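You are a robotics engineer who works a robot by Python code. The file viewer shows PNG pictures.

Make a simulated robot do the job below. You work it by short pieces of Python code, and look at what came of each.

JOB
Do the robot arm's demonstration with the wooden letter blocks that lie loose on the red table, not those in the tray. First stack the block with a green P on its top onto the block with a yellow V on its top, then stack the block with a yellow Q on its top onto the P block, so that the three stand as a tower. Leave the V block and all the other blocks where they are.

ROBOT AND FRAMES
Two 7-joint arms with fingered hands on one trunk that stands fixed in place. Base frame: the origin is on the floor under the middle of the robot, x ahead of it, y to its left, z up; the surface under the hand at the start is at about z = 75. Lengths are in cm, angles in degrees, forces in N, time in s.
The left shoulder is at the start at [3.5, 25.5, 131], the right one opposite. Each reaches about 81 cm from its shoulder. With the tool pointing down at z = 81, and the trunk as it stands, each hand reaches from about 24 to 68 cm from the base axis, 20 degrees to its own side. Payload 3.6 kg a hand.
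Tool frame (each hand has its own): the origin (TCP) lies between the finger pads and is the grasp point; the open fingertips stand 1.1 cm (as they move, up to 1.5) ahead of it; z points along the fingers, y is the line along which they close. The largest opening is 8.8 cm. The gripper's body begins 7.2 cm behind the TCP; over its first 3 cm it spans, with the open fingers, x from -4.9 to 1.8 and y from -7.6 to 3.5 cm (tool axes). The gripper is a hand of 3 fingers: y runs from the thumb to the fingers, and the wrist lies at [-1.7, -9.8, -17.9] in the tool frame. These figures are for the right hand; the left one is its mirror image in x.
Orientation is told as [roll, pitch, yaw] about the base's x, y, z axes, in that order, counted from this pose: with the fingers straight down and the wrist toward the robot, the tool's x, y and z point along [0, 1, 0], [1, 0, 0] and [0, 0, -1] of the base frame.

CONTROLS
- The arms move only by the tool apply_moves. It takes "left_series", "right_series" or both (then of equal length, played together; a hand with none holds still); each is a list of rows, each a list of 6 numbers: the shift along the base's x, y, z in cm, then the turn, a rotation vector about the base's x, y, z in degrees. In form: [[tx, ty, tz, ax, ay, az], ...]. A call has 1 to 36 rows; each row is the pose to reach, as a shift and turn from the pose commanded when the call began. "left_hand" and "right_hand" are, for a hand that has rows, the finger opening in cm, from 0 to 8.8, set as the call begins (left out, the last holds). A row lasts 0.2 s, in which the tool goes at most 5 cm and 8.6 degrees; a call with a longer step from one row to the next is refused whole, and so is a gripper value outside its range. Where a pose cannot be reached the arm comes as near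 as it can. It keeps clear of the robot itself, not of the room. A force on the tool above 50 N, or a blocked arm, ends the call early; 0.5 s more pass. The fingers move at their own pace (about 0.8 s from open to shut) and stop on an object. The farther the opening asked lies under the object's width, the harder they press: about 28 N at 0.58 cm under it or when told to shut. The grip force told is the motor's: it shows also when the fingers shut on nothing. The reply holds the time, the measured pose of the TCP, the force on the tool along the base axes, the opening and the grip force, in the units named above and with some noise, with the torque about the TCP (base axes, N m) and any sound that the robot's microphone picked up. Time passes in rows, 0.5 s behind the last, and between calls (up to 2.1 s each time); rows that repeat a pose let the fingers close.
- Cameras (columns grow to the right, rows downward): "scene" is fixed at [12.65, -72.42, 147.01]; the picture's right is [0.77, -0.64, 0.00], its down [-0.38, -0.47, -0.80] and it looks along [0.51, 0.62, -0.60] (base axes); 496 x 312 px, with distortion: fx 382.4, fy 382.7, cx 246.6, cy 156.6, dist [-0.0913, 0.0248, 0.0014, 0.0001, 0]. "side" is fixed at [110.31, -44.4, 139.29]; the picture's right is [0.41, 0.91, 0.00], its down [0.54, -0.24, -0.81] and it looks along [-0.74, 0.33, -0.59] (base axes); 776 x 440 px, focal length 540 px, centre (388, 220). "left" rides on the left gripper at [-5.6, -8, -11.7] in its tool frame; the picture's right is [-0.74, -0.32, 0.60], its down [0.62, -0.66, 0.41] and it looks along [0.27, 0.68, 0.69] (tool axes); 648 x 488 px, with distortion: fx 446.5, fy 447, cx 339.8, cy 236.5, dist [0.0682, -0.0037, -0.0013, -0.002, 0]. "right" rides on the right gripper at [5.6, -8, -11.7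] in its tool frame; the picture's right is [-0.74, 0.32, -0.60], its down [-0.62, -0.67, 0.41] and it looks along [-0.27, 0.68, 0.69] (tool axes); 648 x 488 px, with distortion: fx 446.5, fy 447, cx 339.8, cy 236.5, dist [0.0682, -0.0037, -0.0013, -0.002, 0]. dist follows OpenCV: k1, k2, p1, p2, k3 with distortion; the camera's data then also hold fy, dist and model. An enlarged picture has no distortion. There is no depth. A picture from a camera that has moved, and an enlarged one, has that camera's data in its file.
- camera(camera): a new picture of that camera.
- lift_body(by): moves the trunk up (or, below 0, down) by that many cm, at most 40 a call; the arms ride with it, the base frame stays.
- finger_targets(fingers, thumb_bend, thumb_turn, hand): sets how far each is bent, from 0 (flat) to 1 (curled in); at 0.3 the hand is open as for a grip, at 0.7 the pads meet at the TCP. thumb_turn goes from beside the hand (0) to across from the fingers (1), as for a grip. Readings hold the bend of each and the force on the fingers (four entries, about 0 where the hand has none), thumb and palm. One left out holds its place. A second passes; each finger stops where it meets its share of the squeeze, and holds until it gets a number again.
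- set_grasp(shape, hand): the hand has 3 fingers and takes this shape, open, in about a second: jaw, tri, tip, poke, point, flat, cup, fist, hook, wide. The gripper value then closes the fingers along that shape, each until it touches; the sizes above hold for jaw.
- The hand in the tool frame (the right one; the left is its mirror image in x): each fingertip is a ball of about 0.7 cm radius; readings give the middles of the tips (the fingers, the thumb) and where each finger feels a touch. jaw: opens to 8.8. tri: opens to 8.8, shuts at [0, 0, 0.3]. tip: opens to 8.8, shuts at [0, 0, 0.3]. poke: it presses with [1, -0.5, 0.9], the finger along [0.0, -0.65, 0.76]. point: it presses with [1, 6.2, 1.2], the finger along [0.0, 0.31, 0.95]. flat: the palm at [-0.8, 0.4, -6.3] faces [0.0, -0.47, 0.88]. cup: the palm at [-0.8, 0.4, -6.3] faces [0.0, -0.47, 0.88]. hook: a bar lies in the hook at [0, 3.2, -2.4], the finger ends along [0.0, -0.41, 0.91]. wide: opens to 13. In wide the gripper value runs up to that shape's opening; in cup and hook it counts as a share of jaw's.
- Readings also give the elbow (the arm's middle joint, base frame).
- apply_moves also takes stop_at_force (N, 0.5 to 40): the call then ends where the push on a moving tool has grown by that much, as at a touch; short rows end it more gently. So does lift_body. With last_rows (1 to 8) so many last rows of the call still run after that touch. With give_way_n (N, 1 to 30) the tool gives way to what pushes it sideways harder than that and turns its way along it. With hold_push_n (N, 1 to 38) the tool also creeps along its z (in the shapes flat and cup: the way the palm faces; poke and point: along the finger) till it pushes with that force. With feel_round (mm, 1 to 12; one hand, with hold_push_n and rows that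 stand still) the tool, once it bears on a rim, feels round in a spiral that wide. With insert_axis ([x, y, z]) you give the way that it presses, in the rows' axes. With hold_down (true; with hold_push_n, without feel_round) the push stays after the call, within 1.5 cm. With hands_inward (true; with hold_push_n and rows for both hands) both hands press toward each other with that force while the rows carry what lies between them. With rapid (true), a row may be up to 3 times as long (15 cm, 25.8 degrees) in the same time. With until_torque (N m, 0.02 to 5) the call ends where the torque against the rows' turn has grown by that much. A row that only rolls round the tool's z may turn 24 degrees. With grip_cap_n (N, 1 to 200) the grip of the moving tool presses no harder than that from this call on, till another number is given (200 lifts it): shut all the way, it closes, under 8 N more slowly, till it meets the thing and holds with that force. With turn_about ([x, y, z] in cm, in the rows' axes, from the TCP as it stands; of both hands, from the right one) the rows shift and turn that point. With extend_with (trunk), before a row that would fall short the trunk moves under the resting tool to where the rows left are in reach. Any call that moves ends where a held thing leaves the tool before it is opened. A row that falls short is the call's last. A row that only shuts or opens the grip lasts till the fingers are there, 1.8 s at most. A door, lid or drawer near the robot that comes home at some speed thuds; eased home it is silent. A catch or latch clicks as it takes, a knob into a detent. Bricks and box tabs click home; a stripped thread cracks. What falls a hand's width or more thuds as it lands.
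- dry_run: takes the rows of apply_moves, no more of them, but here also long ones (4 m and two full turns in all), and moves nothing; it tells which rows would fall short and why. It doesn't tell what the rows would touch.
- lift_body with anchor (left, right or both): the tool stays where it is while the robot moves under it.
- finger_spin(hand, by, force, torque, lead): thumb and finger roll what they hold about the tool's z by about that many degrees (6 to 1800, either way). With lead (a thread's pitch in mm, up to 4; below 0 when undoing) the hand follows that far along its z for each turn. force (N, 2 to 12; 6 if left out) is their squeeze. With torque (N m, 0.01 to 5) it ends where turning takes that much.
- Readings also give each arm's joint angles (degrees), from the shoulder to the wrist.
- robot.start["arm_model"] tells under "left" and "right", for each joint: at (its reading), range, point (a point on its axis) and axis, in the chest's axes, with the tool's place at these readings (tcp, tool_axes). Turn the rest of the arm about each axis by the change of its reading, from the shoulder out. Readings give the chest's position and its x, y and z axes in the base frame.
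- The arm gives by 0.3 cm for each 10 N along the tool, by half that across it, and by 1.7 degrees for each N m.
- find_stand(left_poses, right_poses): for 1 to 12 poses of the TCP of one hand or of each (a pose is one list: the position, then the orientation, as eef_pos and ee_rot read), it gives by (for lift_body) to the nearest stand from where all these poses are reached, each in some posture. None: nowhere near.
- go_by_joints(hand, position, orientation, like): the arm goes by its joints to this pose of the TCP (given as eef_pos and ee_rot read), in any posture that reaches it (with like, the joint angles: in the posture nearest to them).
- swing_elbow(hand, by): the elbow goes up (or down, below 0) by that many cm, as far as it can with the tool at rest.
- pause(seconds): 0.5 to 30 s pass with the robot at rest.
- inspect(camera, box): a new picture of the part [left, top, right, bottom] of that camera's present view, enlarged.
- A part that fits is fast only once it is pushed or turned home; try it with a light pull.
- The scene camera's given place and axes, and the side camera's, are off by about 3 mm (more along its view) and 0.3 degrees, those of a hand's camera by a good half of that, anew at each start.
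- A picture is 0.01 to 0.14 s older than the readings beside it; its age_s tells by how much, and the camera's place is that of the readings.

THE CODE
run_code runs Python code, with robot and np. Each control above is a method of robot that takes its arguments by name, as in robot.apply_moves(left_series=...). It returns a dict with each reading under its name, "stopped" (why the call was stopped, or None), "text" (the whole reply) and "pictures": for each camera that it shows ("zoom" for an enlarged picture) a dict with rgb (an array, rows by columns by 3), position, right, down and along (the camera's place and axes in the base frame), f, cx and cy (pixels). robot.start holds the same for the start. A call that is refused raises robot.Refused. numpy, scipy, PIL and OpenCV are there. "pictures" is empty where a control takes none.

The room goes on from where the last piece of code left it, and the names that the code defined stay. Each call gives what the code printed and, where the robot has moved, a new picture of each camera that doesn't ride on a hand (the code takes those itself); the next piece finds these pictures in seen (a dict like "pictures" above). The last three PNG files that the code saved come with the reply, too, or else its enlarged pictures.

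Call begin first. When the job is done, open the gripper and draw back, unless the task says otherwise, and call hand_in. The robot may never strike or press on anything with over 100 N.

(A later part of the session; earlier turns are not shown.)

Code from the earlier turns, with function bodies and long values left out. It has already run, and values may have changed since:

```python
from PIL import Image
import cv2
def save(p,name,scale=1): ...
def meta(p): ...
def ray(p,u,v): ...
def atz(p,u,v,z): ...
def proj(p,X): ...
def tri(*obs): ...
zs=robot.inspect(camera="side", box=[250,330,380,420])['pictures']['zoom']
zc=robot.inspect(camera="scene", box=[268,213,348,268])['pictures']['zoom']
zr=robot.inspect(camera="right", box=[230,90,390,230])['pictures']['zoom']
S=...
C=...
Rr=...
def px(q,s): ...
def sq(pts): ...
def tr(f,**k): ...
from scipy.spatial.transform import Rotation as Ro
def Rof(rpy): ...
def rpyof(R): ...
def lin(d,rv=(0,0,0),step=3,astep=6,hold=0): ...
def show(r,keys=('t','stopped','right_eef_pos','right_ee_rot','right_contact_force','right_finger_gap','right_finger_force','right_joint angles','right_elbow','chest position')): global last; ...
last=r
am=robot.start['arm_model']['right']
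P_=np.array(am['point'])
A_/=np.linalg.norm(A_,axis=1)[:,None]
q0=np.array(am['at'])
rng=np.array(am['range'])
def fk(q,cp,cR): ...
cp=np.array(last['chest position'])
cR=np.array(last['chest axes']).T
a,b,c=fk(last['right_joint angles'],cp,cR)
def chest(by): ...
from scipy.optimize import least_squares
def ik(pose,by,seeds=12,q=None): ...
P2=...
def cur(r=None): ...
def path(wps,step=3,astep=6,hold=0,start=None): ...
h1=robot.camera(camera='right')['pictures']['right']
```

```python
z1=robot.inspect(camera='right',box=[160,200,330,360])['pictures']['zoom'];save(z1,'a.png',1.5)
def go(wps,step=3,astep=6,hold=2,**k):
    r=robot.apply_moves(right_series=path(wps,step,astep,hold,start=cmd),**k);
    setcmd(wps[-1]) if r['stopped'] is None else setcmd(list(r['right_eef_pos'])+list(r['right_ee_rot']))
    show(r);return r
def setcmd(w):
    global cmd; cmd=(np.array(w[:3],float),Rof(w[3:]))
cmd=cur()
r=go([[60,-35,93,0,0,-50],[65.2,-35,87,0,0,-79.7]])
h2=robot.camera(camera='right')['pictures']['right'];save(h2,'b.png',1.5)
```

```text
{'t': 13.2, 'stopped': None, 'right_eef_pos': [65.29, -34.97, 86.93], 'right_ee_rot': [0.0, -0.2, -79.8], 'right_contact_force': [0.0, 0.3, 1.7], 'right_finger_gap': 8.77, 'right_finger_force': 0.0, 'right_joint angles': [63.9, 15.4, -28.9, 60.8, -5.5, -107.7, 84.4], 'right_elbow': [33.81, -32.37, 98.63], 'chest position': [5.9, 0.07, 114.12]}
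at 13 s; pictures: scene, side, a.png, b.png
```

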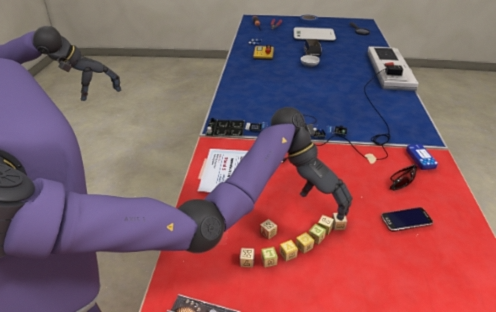

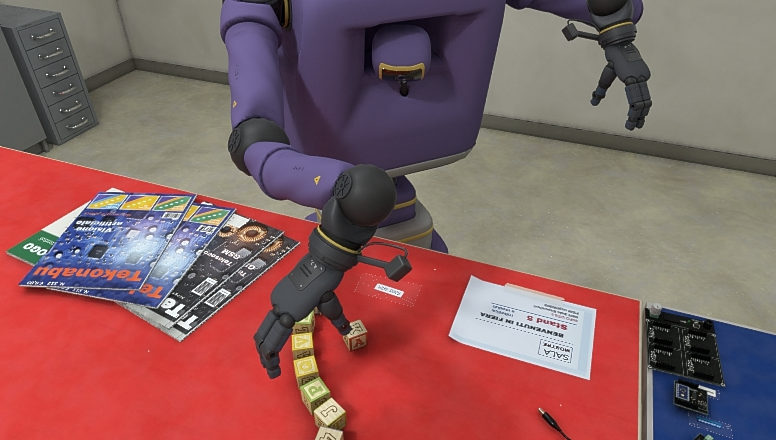

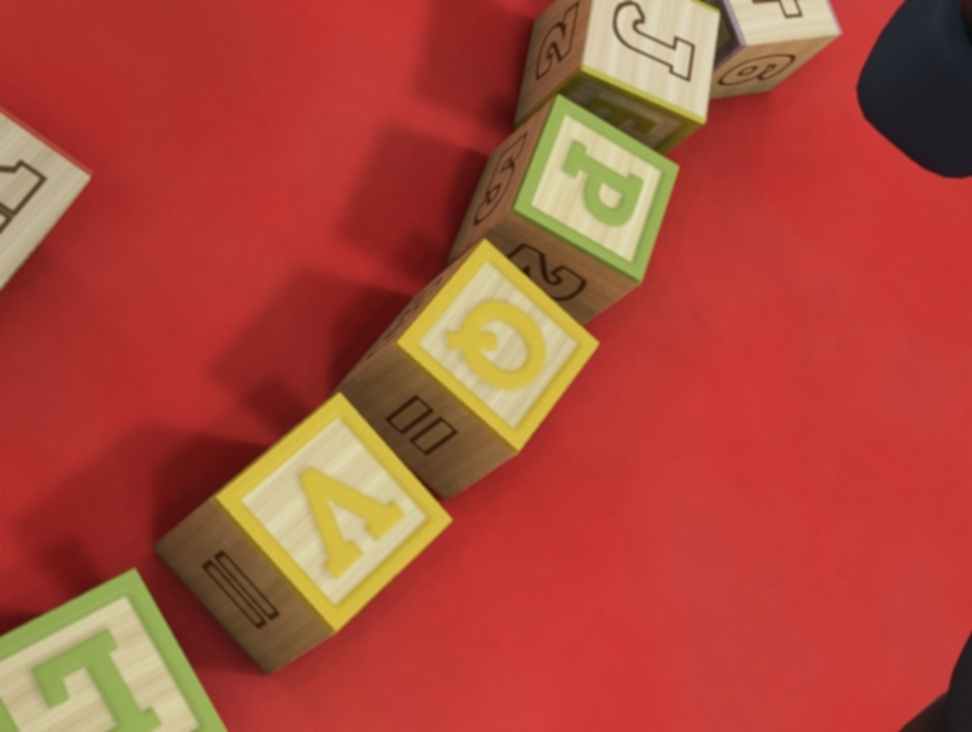

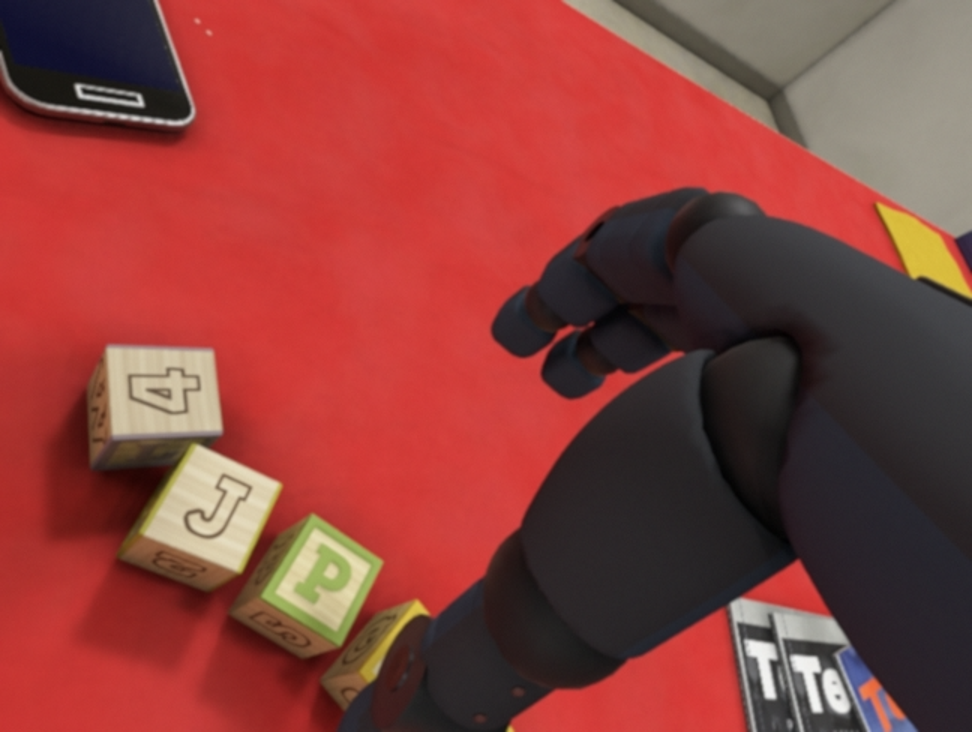

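```python
r=go([[65.2,-35,87,0,0,-79.7]],hold=4,right_hand=5.0)
print(r['right_fingertips'])
z2=robot.inspect(camera='right',box=[50,260,310,480])['pictures']['zoom'];save(z2,'a.png',1.5)
z3=robot.inspect(camera='side',box=[240,300,380,420])['pictures']['zoom'];save(z3,'b.png',1.5)
h3=robot.camera(camera='right')['pictures']['right'];save(h3,'c.png',1.5)
print(meta(z2))
```

```text
{'t': 15.2, 'stopped': None, 'right_eef_pos': [65.29, -34.97, 86.95], 'right_ee_rot': [0.0, -0.2, -79.7], 'right_contact_force': [-0.6, 1.0, 0.2], 'right_finger_gap': 4.81, 'right_finger_force': 0.1, 'right_joint angles': [63.9, 15.4, -28.9, 60.8, -5.5, -107.7, 84.4], 'right_elbow': [33.81, -32.37, 98.63], 'chest position': [5.89, 0.07, 114.12]}
[[1.07, 3.18, 0.44], [-1.02, 3.23, 0.36], [-0.01, -3.3, 0.15]]
{'position': [69.45, -26.37, 98.59], 'right': [-0.6664, -0.4416, 0.6007], 'down': [-0.7319, 0.5411, -0.4142], 'along': [-0.1421, -0.7156, -0.6838], 'f': 1008.0, 'cx': 674.1, 'cy': -52.1, 'age_s': 0.039}
at 15 s; pictures: scene, side, a.png, b.png, c.png
```

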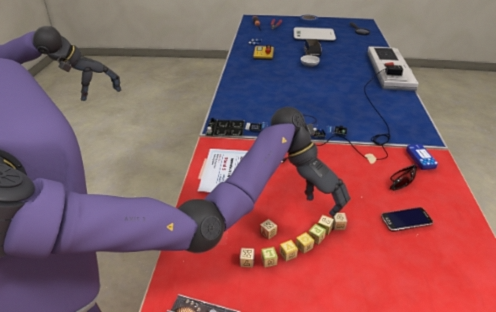

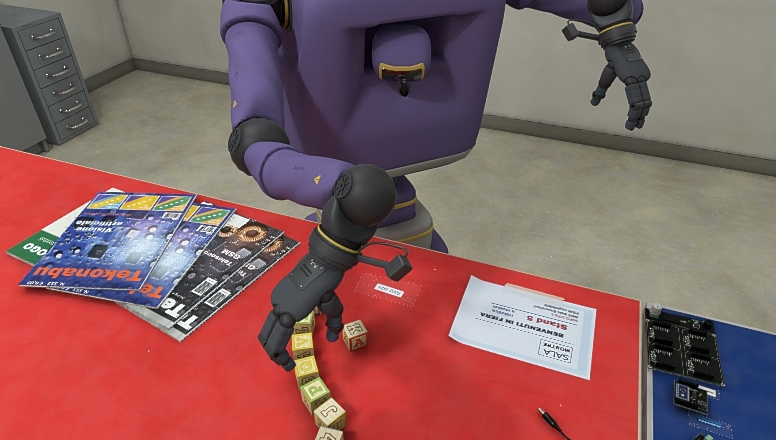

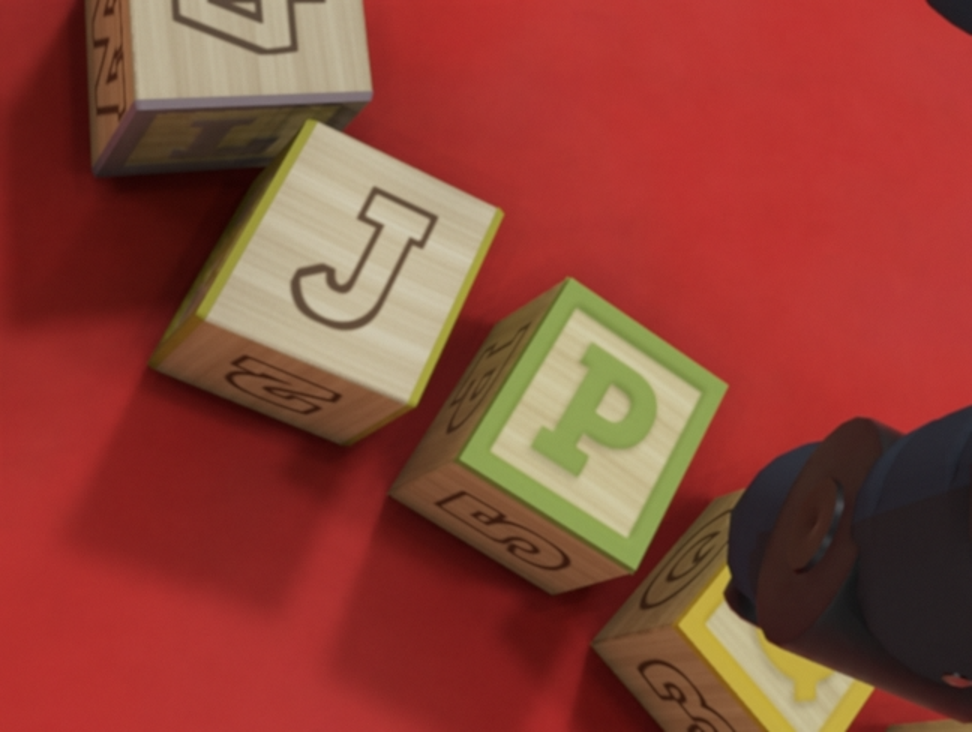

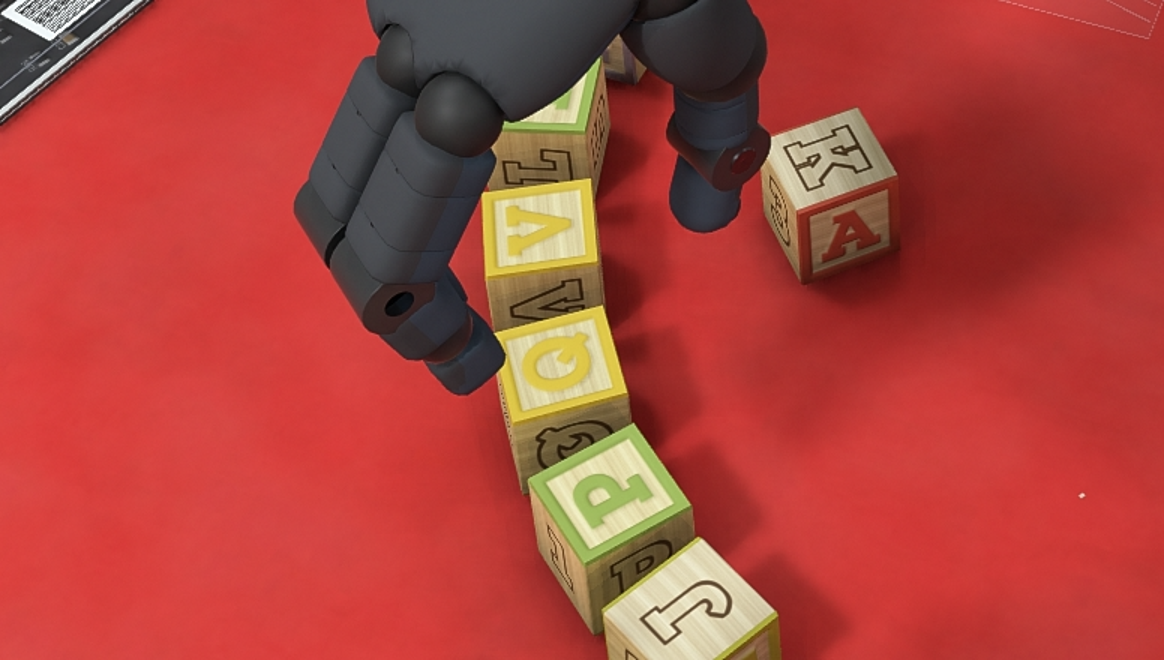

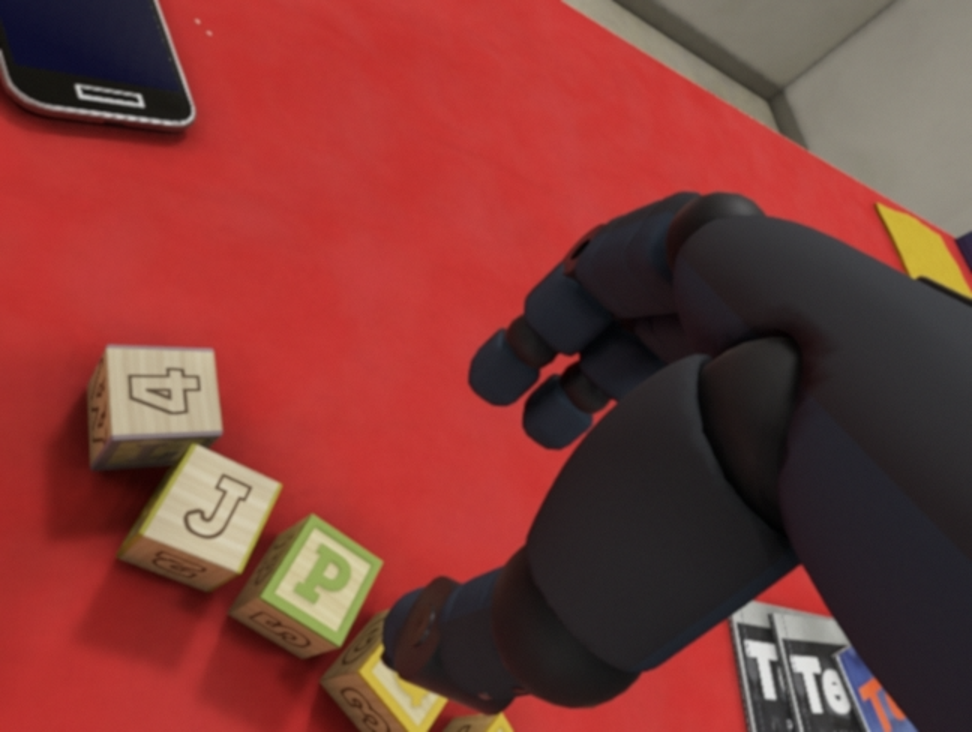

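```python
obs=[]
def add(cam,p,s,k,d):
    for i,uv in (d.items() if isinstance(d,dict) else enumerate(d)): obs.append((cam,p,k,i,px(uv,s)))
for k in 'VQP':
    add('side',zs,1.5,k,S[k]);add('scene',zc,2,k,C[k]);add('hand',zr,1.5,k,Rr[k])
add('hand',z1,1.5,'V',[(216,497),(335,630),(452,519),(340,392),(155,548),(269,673)])
add('hand',z1,1.5,'Q',{0:(397,343),1:(517,451),2:(599,343),3:(485,239),5:(447,499)})
add('hand',z1,1.5,'P',[(513,208),(640,283),(679,167),(558,94)])
add('hand',z2,1.5,'P',{3:(459,459),2:(569,277),1:(729,385),0:(635,571),7:(389,494),4:(553,594)})
add('hand',z2,1.5,'Q',{3:(679,626),7:(592,645)})
add('hand',z2,1.5,'J',{0:(415,405),1:(504,211),2:(309,120),3:(196,315),7:(150,364),4:(345,446)})
add('scene',zc,2,'V',{5:(246,541),6:(367,490)});add('scene',zc,2,'Q',{5:(442,456),6:(547,394)});add('scene',zc,2,'P',{5:(605,355)})
add('scene',zc,2,'J',[(606,107),(730,157),(779,72),(657,24)]);add('side',zs,1.5,'J',{0:(702,497),1:(573,594),3:(806,598)})
add('side',zs,1.5,'P',{6:(561,626)});add('side',zs,1.5,'Q',{6:(467,438)})
CO=np.array([[-1,1,1],[-1,-1,1],[1,-1,1],[1,1,1],[-1,1,-1],[-1,-1,-1],[1,-1,-1],[1,1,-1]])/2
def corners(c,yaw,s): return np.array(c)+Ro.from_euler('z',yaw,degrees=True).apply(CO*s)
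def adj(p,o):
    M=np.stack([p['right'],p['down'],p['along']],1);M2=M@Ro.from_rotvec(np.radians(o[3:])).as_matrix()
    q=dict(p);q['position']=np.array(p['position'])+M@o[:3];q['right'],q['down'],q['along']=M2.T;return q
names='VQPJ';cams=['side','scene','hand']
def unpack(x): return {k:x[3*i:3*i+3] for i,k in enumerate(names)},x[12],x[13],{c:x[14+6*i:20+6*i] for i,c in enumerate(cams)}
def res(x):
    b,s,zt,off=unpack(x);r=[]
    for cam,p,k,i,uv in obs:
        X=corners([b[k][0],b[k][1],zt+s/2],b[k][2],s)[i]
        d=np.linalg.norm(X-p['position'])
        r+=list((proj(adj(p,off[cam]),X)[0]-uv)*d/p['f']/0.04)
    for c in cams:
        m=0.6 if c=='hand' else 1
        r+=list(off[c]/(m*np.array([.3,.3,.5,.3,.3,.3])))
    return np.array(r)
x0=np.r_[56.4,-34.2,-14,60.9,-35,-5.5,65.2,-35,10,69,-34.4,20,2.95,75,np.zeros(18)]
o=least_squares(res,x0);blk,SZ,ZT,off=unpack(o.x)
print({k:v.round(2) for k,v in blk.items()},SZ,ZT,{k:v.round(2) for k,v in off.items()},np.sqrt(np.mean(o.fun**2)))
print(np.sqrt(np.diag(np.linalg.inv(o.jac.T@o.jac)))[:14].round(2))
```

```text
{'V': array([ 56.19, -34.1 , -13.68]), 'Q': array([ 60.75, -34.94,  -5.39]), 'P': array([ 65.01, -34.93,  10.49]), 'J': array([ 68.99, -34.21,  19.66])} 2.9240939096023313 74.67574177086993 {'side': array([ 0.02, -0.12,  0.16, -0.1 ,  0.03, -0.14]), 'scene': array([-0.1 ,  0.07, -0.66, -0.01, -0.2 ,  0.18]), 'hand': array([-0.08,  0.26, -0.52,  0.17,  0.17, -0.01])} 0.5766079510426533
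[0.03 0.03 0.28 0.03 0.02 0.27 0.03 0.02 0.25 0.03 0.03 0.31 0.01 0.21]
at 15 s; pictures: none, as the robot has not moved
```

```python
r=go([[64.95,-34.95,79.8,0,0,-79.5]],step=1.5)
z4=robot.inspect(camera='side',box=[260,335,380,435])['pictures']['zoom'];save(z4,'a.png',1.5)
z5=robot.inspect(camera='scene',box=[285,190,365,260])['pictures']['zoom'];save(z5,'b.png',2)
h4=robot.camera(camera='right')['pictures']['right']
def draw(p,cam,cubes,name,s=1.5,pts=()):
    im=np.array(Image.fromarray(p['rgb']).resize((int(p['rgb'].shape[1]*s),int(p['rgb'].shape[0]*s)),Image.BICUBIC))
    q=adj(p,off[cam])
    for c,yaw in cubes:
        uv=(proj(q,corners(c,yaw,SZ))+.5)*s-.5
        for a,b in [(0,1),(1,2),(2,3),(3,0),(4,5),(5,6),(6,7),(7,4),(0,4),(1,5),(2,6),(3,7)]:
            cv2.line(im,tuple(int(v*16) for v in uv[a]),tuple(int(v*16) for v in uv[b]),(0,255,255),1,cv2.LINE_AA,4)
    for X in pts:
        uv=(proj(q,X)[0]+.5)*s-.5;cv2.circle(im,tuple(int(v) for v in uv),3,(255,255,255),-1)
    Image.fromarray(im).save(name)
def cube(k): return ([blk[k][0],blk[k][1],ZT+SZ/2],blk[k][2])
def tips(r=None):
    r=r or last;p,R=cur(r);return [p+R@np.array(t) for t in r['right_fingertips']]
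draw(h4,'hand',[cube('P')],'c.png',pts=tips());draw(z4,'side',[cube('P')],'a.png',pts=tips());draw(z5,'scene',[cube('P')],'b.png',2,pts=tips())
print(np.round(tips(),2))
```

```text
{'t': 16.9, 'stopped': None, 'right_eef_pos': [64.99, -35.06, 79.71], 'right_ee_rot': [0.0, -0.2, -79.8], 'right_contact_force': [0.9, -0.1, -0.2], 'right_finger_gap': 4.81, 'right_finger_force': 0.1, 'right_joint angles': [59.2, 13.5, -28.9, 54.2, -7.1, -98.4, 88.6], 'right_elbow': [33.09, -31.08, 96.58], 'chest position': [5.89, 0.07, 114.13]}
[[ 66.61 -38.    79.28]
 [ 64.56 -38.42  79.36]
 [ 64.4  -31.81  79.55]]
at 17 s; pictures: scene, side, c.png, a.png, b.png
```

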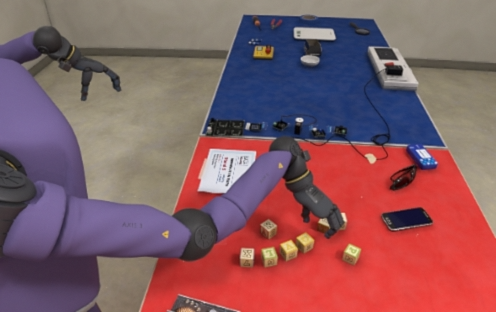

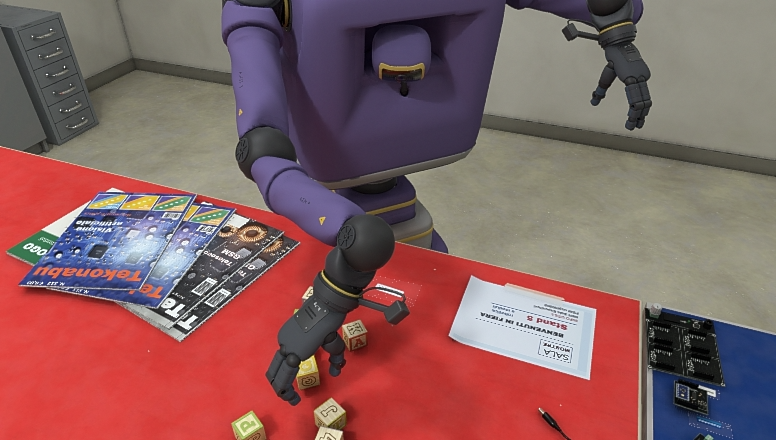

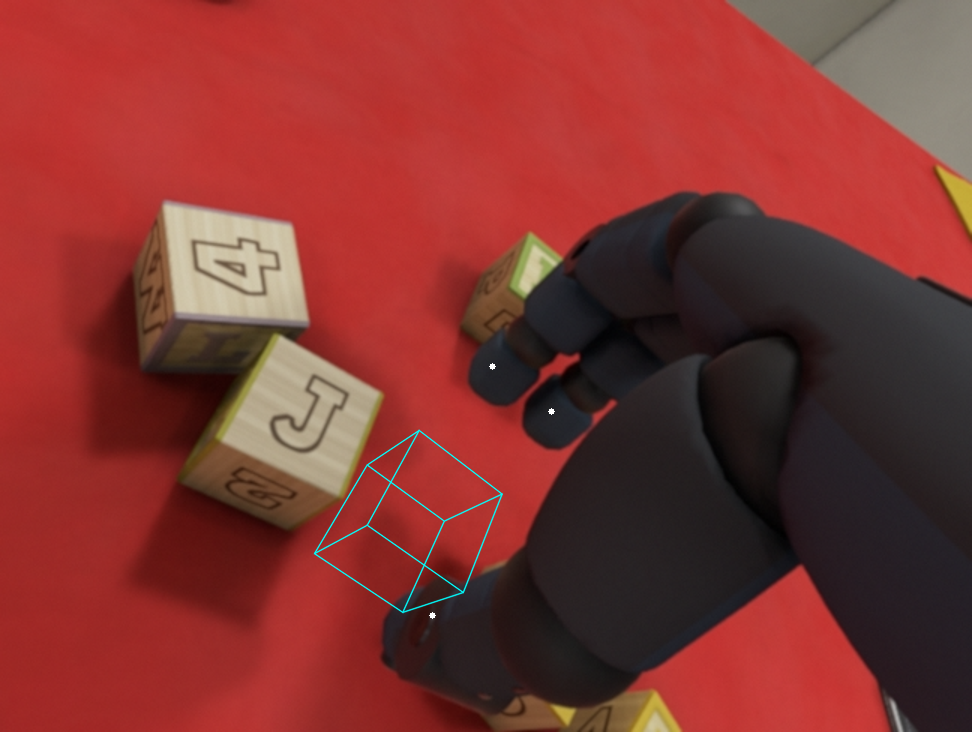

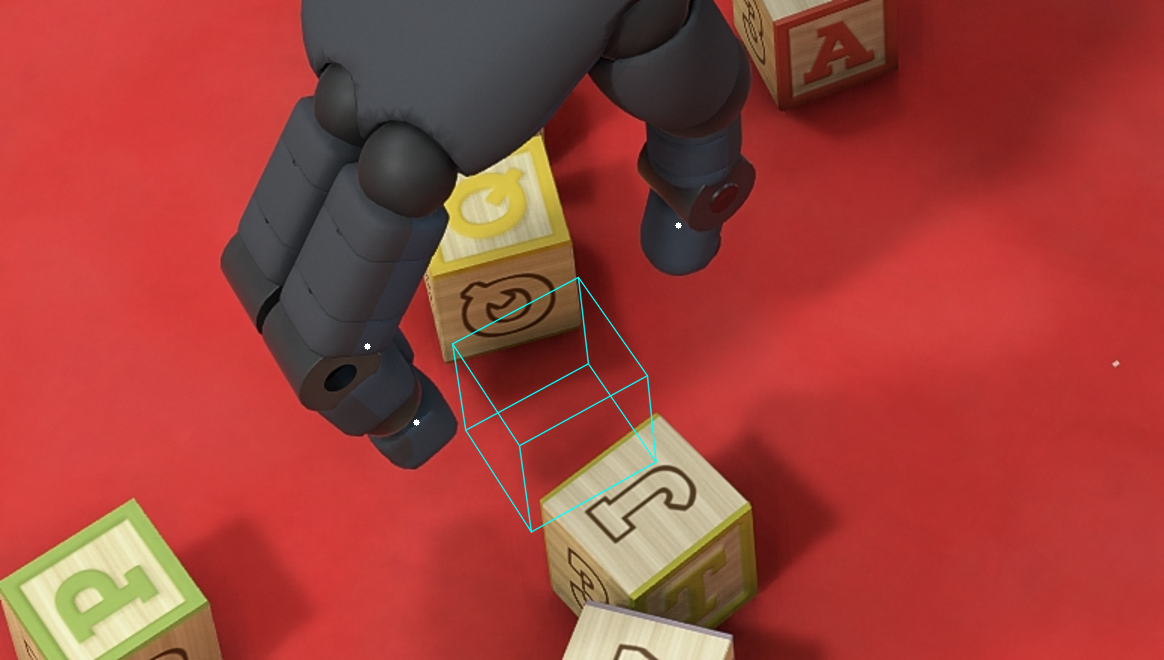

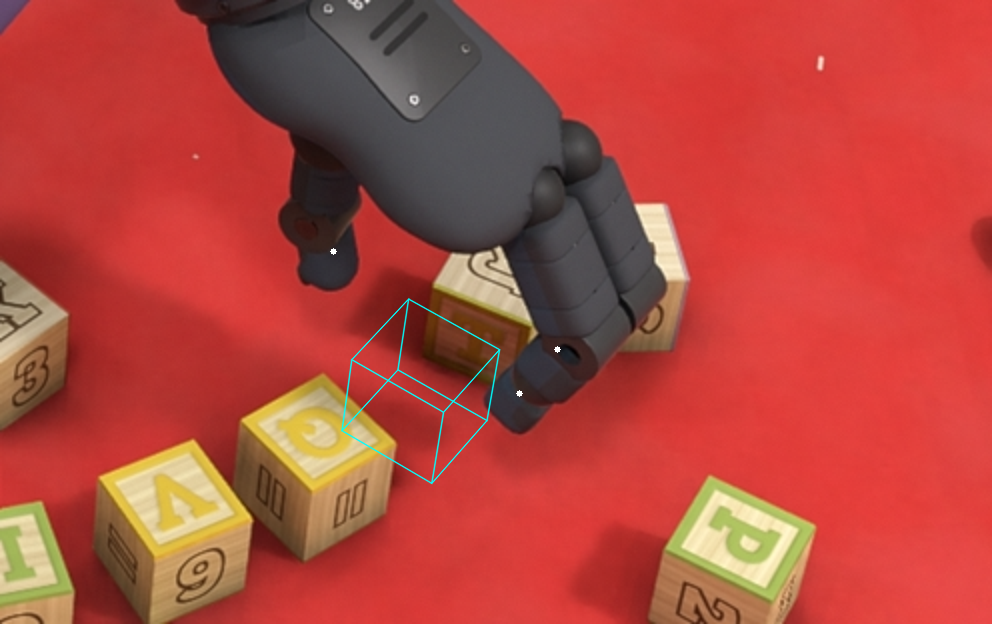

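```python
print(r['text'])
for uv in [(665,547),(770,599),(816,525),(711,476)]: print(atz(adj(z5,off['scene']),*px(uv,2),ZT+SZ).round(2))
r=go([[64.95,-34.95,87,0,0,-79.5]],step=1.5,hold=6)
z6=robot.inspect(camera='side',box=[215,325,365,440])['pictures']['zoom'];draw(z6,'side',[cube(k) for k in 'VQJ'],'a.png')
z7=robot.inspect(camera='scene',box=[270,210,370,275])['pictures']['zoom'];draw(z7,'scene',[cube(k) for k in 'VQJ'],'b.png',2)
z8=robot.inspect(camera='right',box=[200,170,400,330])['pictures']['zoom'];save(z8,'c.png',1.5)
```

```text
t: 16.9
left_eef_pos: [42.53, 31.85, 96.07]
left_ee_rot: [0.0, 0.2, 0.0]
left_contact_force: [-0.1, 0.5, -0.8]
left_mean force: [0.16, -0.14, -0.11]
left_moment: [0.04, 0.02, -0.03]
left_finger_gap: 8.75
left_finger_force: 0.0
left_shape: jaw
left_bend: [0.3, 0.3, 0.97]
left_finger forces: [0.0, 0.0, 0.0, 0.0, 0.0, 0.1]
left_fingertips: [[-0.99, 5.15, 0.2], [1.0, 5.09, 0.28], [0.04, -5.11, 0.08]]
left_joint angles: [33.7, 69.7, -17.2, 140.1, 54.9, -87.8, 51.7]
left_elbow: [14.96, 54.58, 104.77]
right_eef_pos: [64.99, -35.06, 79.71]
right_ee_rot: [0.0, -0.2, -79.8]
right_contact_force: [0.9, -0.1, -0.2]
right_mean force: [0.42, -0.01, 0.05]
right_moment: [0.0, -0.01, 0.02]
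right_finger_gap: 4.81
right_finger_force: 0.1
right_shape: jaw
right_bend: [0.48, 0.49, 1.0]
right_finger forces: [0.0, 0.1, 0.0, 0.0, 0.1, 0.1]
right_fingertips: [[1.07, 3.18, 0.44], [-1.02, 3.23, 0.36], [-0.01, -3.3, 0.15]]
right_joint angles: [59.2, 13.5, -28.9, 54.2, -7.1, -98.4, 88.6]
right_elbow: [33.09, -31.08, 96.58]
right joints allow a turn about the tool's z of: [20.0, -140.0]
trunk travel left (down, up): [-28.2, 47.5]
chest position: [5.89, 0.07, 114.13]
chest axes: [[0.9891, -0.0001, -0.1476], [0.0, 1.0, -0.0006], [0.1476, 0.0005, 0.9891]]
[ 64.85 -43.38  77.6 ]
[ 65.61 -46.15  77.6 ]
[ 68.46 -45.43  77.6 ]
[ 67.65 -42.65  77.6 ]
{'t': 19.2, 'stopped': None, 'right_eef_pos': [65.03, -35.13, 86.95], 'right_ee_rot': [0.0, -0.2, -79.8], 'right_contact_force': [-0.6, 0.6, 0.7], 'right_finger_gap': 4.81, 'right_finger_force': 0.2, 'right_joint angles': [62.9, 15.1, -27.5, 62.0, -6.9, -108.2, 83.7], 'right_elbow': [33.96, -32.24, 98.06], 'chest position': [5.89, 0.07, 114.12]}
at 19 s; pictures: scene, side, a.png, b.png, c.png
```

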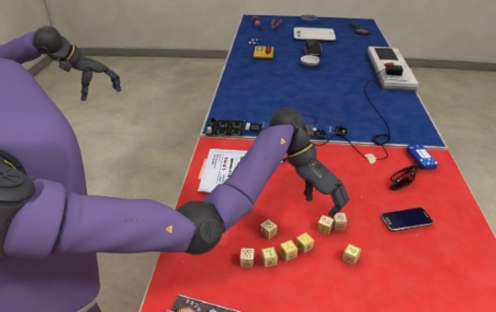

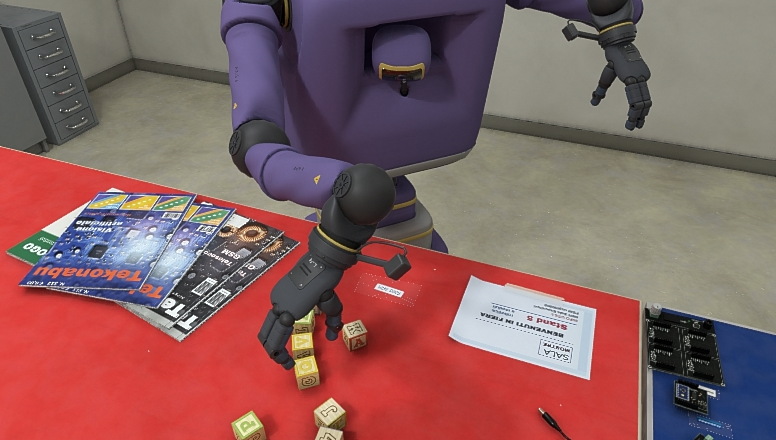

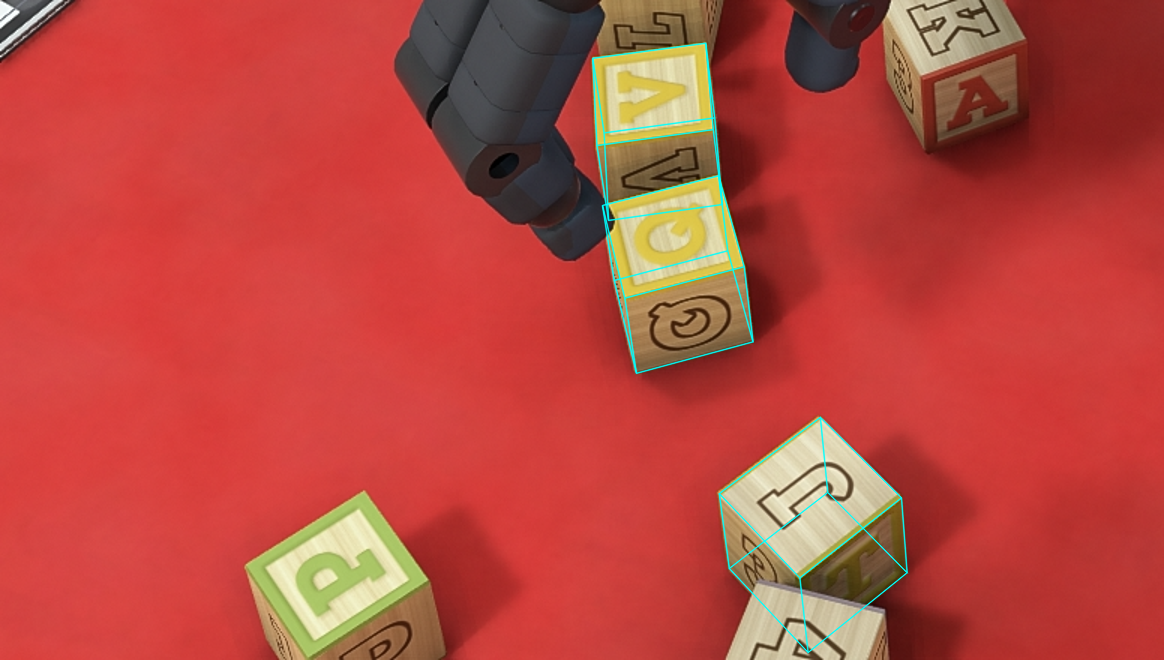

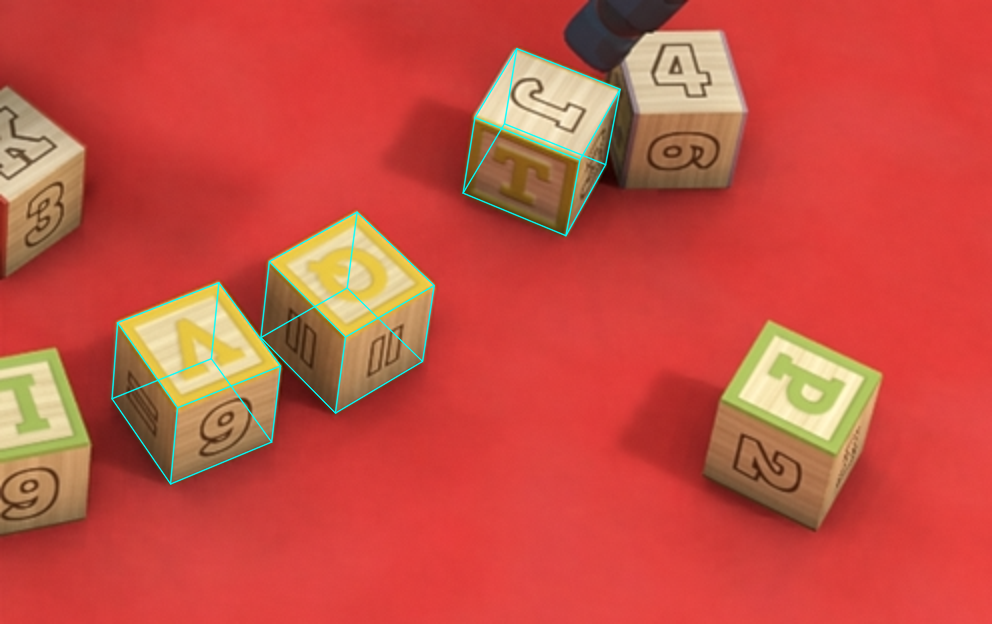

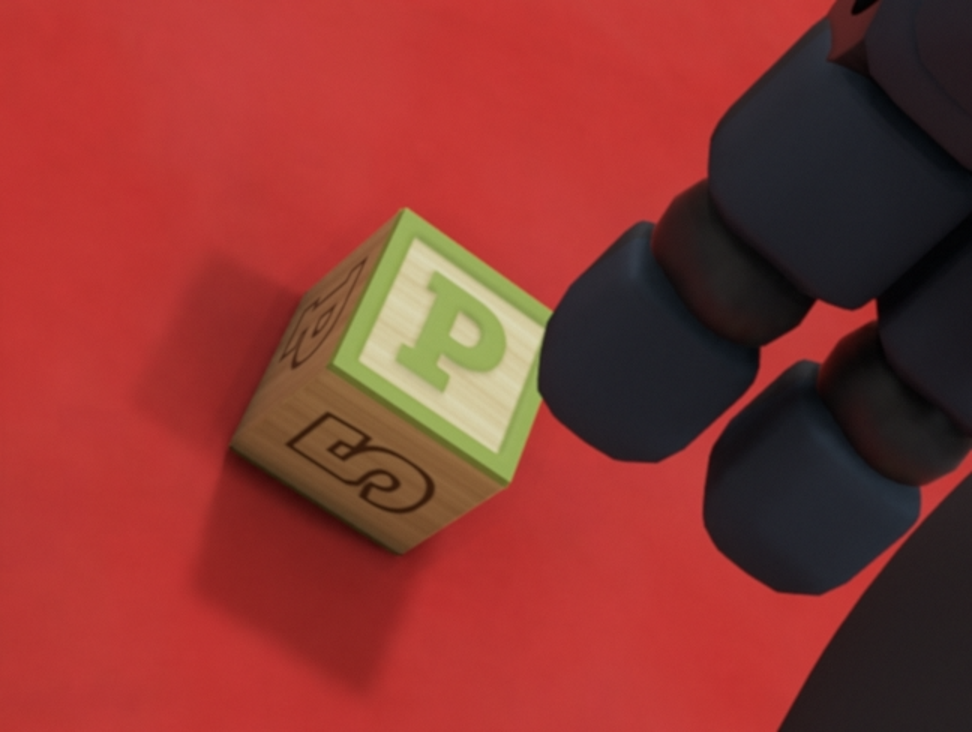

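```python
def fitcube(ob,x0,zfree=False):
    def f(x):
        r=[]
        for cam,p,s,d in ob:
            cs=corners([x[0],x[1],x[3]],x[2],SZ);q=adj(p,off[cam])
            for i,uv in (d.items() if isinstance(d,dict) else enumerate(d)):
                r+=list((proj(q,cs[i])[0]-px(uv,s))*np.linalg.norm(cs[i]-p['position'])/p['f'])
        return np.array(r)
    o=least_squares(f,x0);return o.x.round(2),round(float(np.sqrt(np.mean(o.fun**2))),3)
x,e=fitcube([('side',z6,1.5,[(364,491),(246,565),(308,659),(428,580)]),('scene',z7,2,[(722,398),(836,453),(881,374),(770,320),(704,474),(817,530)]),('hand',z8,1.5,{3:(331,366),2:(405,206),0:(509,485),7:(230,446),4:(401,555)})],[66.6,-44.4,15,76.1])
print(x,e);blk['P']=x[:3]
X,Y,W=x[:3]
for w0,w1 in((W-90,-103.7),(W,-13.7)):
    tr(robot.dry_run,right_series=path([[X,Y,85,0,0,w0],[X,Y,76.5,0,0,w0],[X,Y,83,0,0,w0],[56.2,-34.1,83,0,0,w1],[56.2,-34.1,79.4,0,0,w1],[56.2,-34.1,88,0,0,w1]],step=5,astep=8.5))
```

```text
[ 66.63 -44.43  15.88  76.15] 0.021
every row is in reach
right fingertips at the last pose, as now bent (base frame): [[56.5, -37.4, 87.7], [54.5, -37.0, 87.7], [57.0, -30.9, 87.9]]
every row is in reach
right fingertips at the last pose, as now bent (base frame): [[59.6, -33.9, 87.7], [59.1, -35.8, 87.7], [53.0, -33.3, 87.9]]
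at 19 s; pictures: scene, side
```

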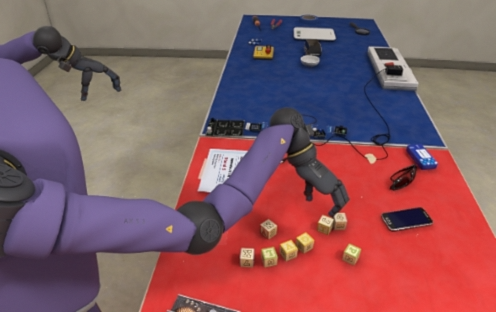

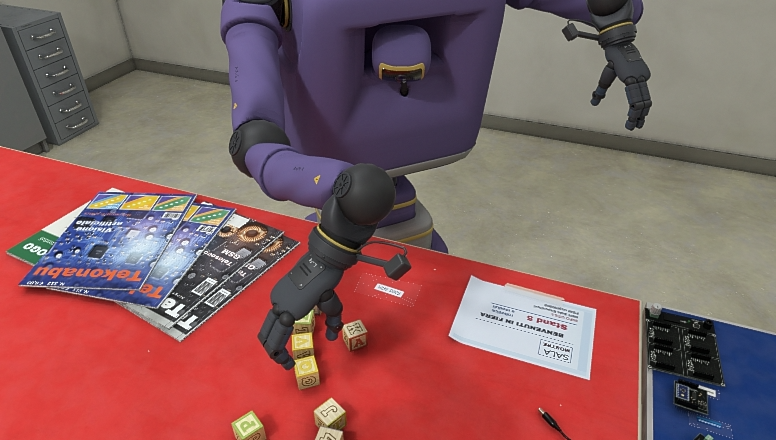

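```python
r=go([[X-0.05,Y+0.15,85,0,0,W-90+0.2],[X-0.05,Y+0.15,80.3,0,0,W-90+0.2]],step=1.5,hold=3)
def look(cubes,sb,cb,tp=True):
    a=robot.inspect(camera='side',box=sb)['pictures']['zoom'];b=robot.inspect(camera='scene',box=cb)['pictures']['zoom'];h=robot.camera(camera='right')['pictures']['right']
    t=tips() if tp else ()
    draw(a,'side',cubes,'a.png',pts=t);draw(b,'scene',cubes,'b.png',2,pts=t);draw(h,'hand',cubes,'c.png',pts=t);return a,b,h
L=look([cube('P')],[180,350,320,440],[310,215,400,280])
```

```text
{'t': 22.6, 'stopped': None, 'right_eef_pos': [66.7, -44.57, 80.28], 'right_ee_rot': [-0.2, -0.3, -74.0], 'right_contact_force': [0.0, -0.1, -0.7], 'right_finger_gap': 4.81, 'right_finger_force': 0.0, 'right_joint angles': [62.4, 20.2, -24.9, 45.5, -4.5, -85.4, 76.4], 'right_elbow': [32.86, -35.0, 98.73], 'chest position': [5.89, 0.05, 114.12]}
at 23 s; pictures: scene, side, a.png, b.png, c.png
```

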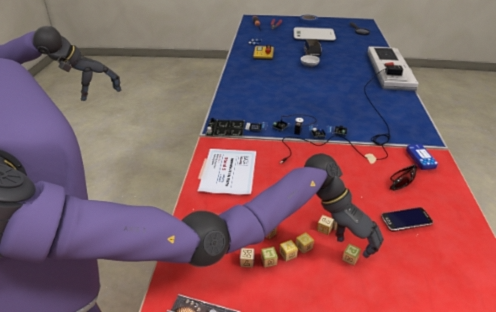

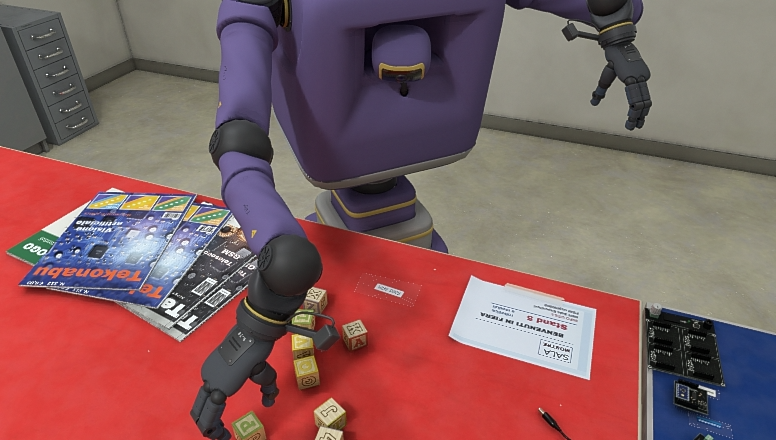

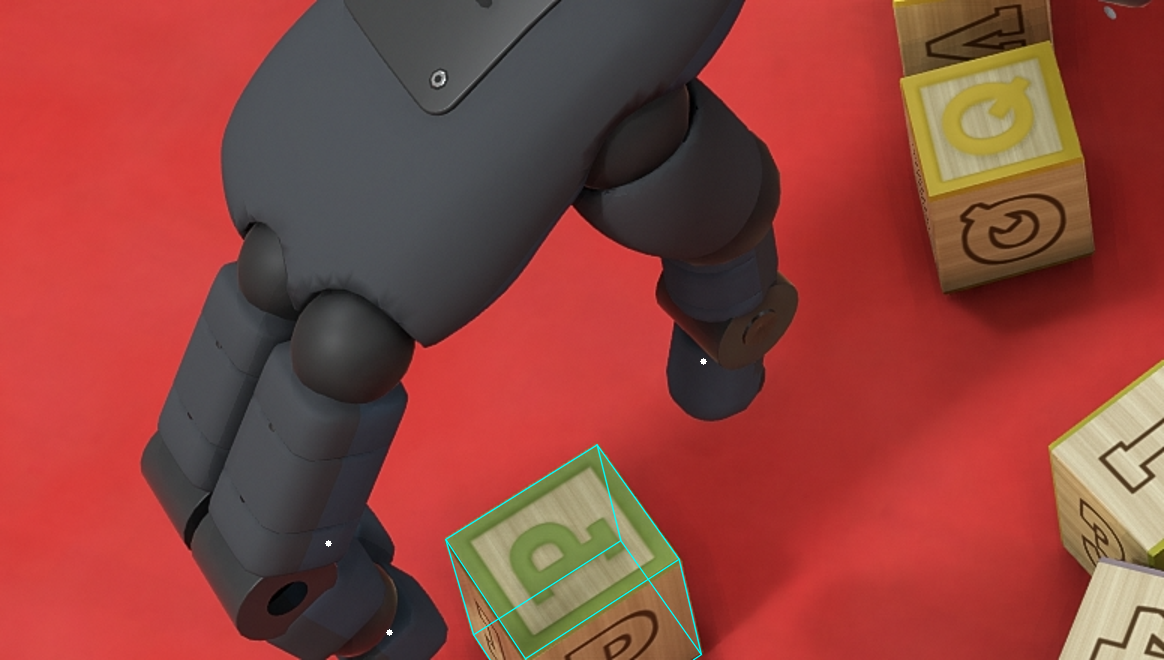

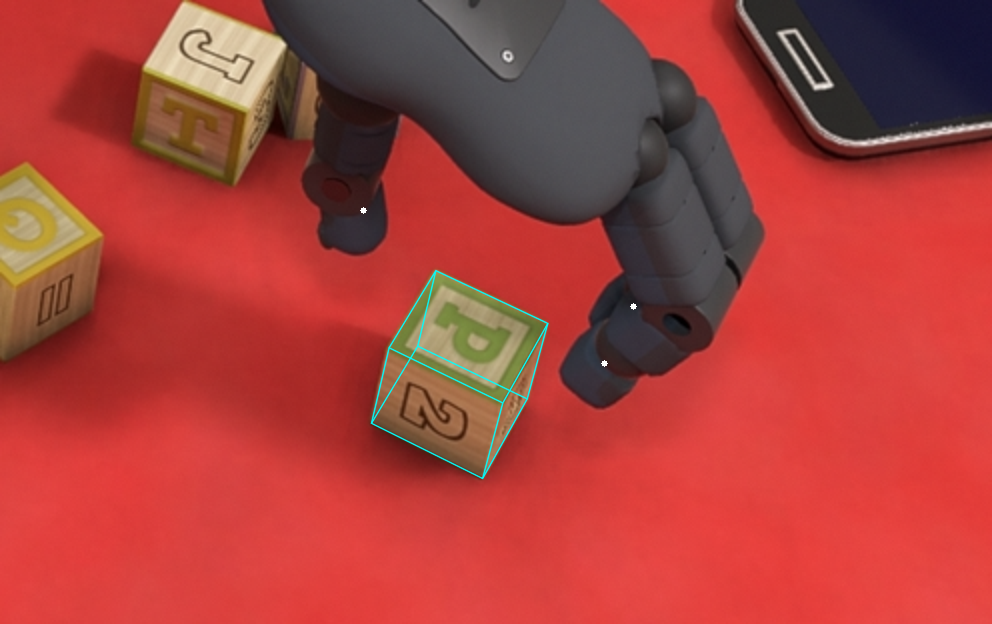

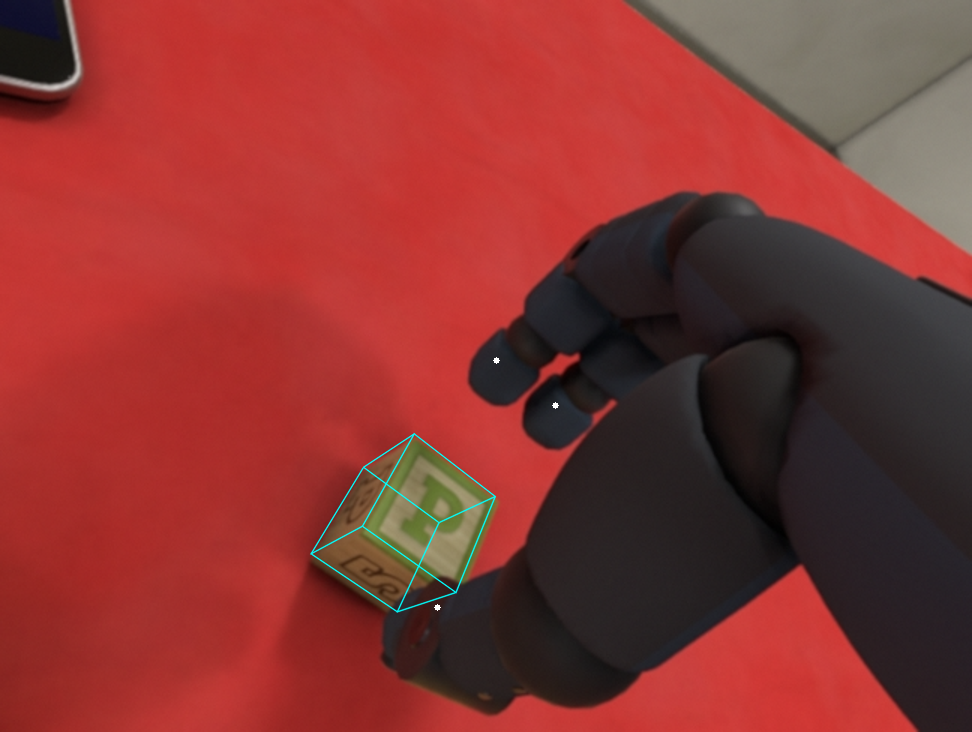

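```python
r=go([[X-0.1,Y+0.25,76.6,0,0,W-90+0.2]],step=0.6,hold=3,stop_at_force=4)
L=look([cube('P')],[180,350,320,440],[310,215,400,280])
```

```text
{'t': 24.8, 'stopped': None, 'right_eef_pos': [66.7, -44.36, 76.56], 'right_ee_rot': [-0.2, -0.3, -74.0], 'right_contact_force': [-0.4, -0.9, 0.3], 'right_finger_gap': 4.81, 'right_finger_force': 0.0, 'right_joint angles': [62.7, 18.0, -25.4, 37.3, -5.8, -78.5, 78.8], 'right_elbow': [33.51, -33.87, 98.3], 'chest position': [5.89, 0.05, 114.12]}
at 25 s; pictures: scene, side, a.png, b.png, c.png
```

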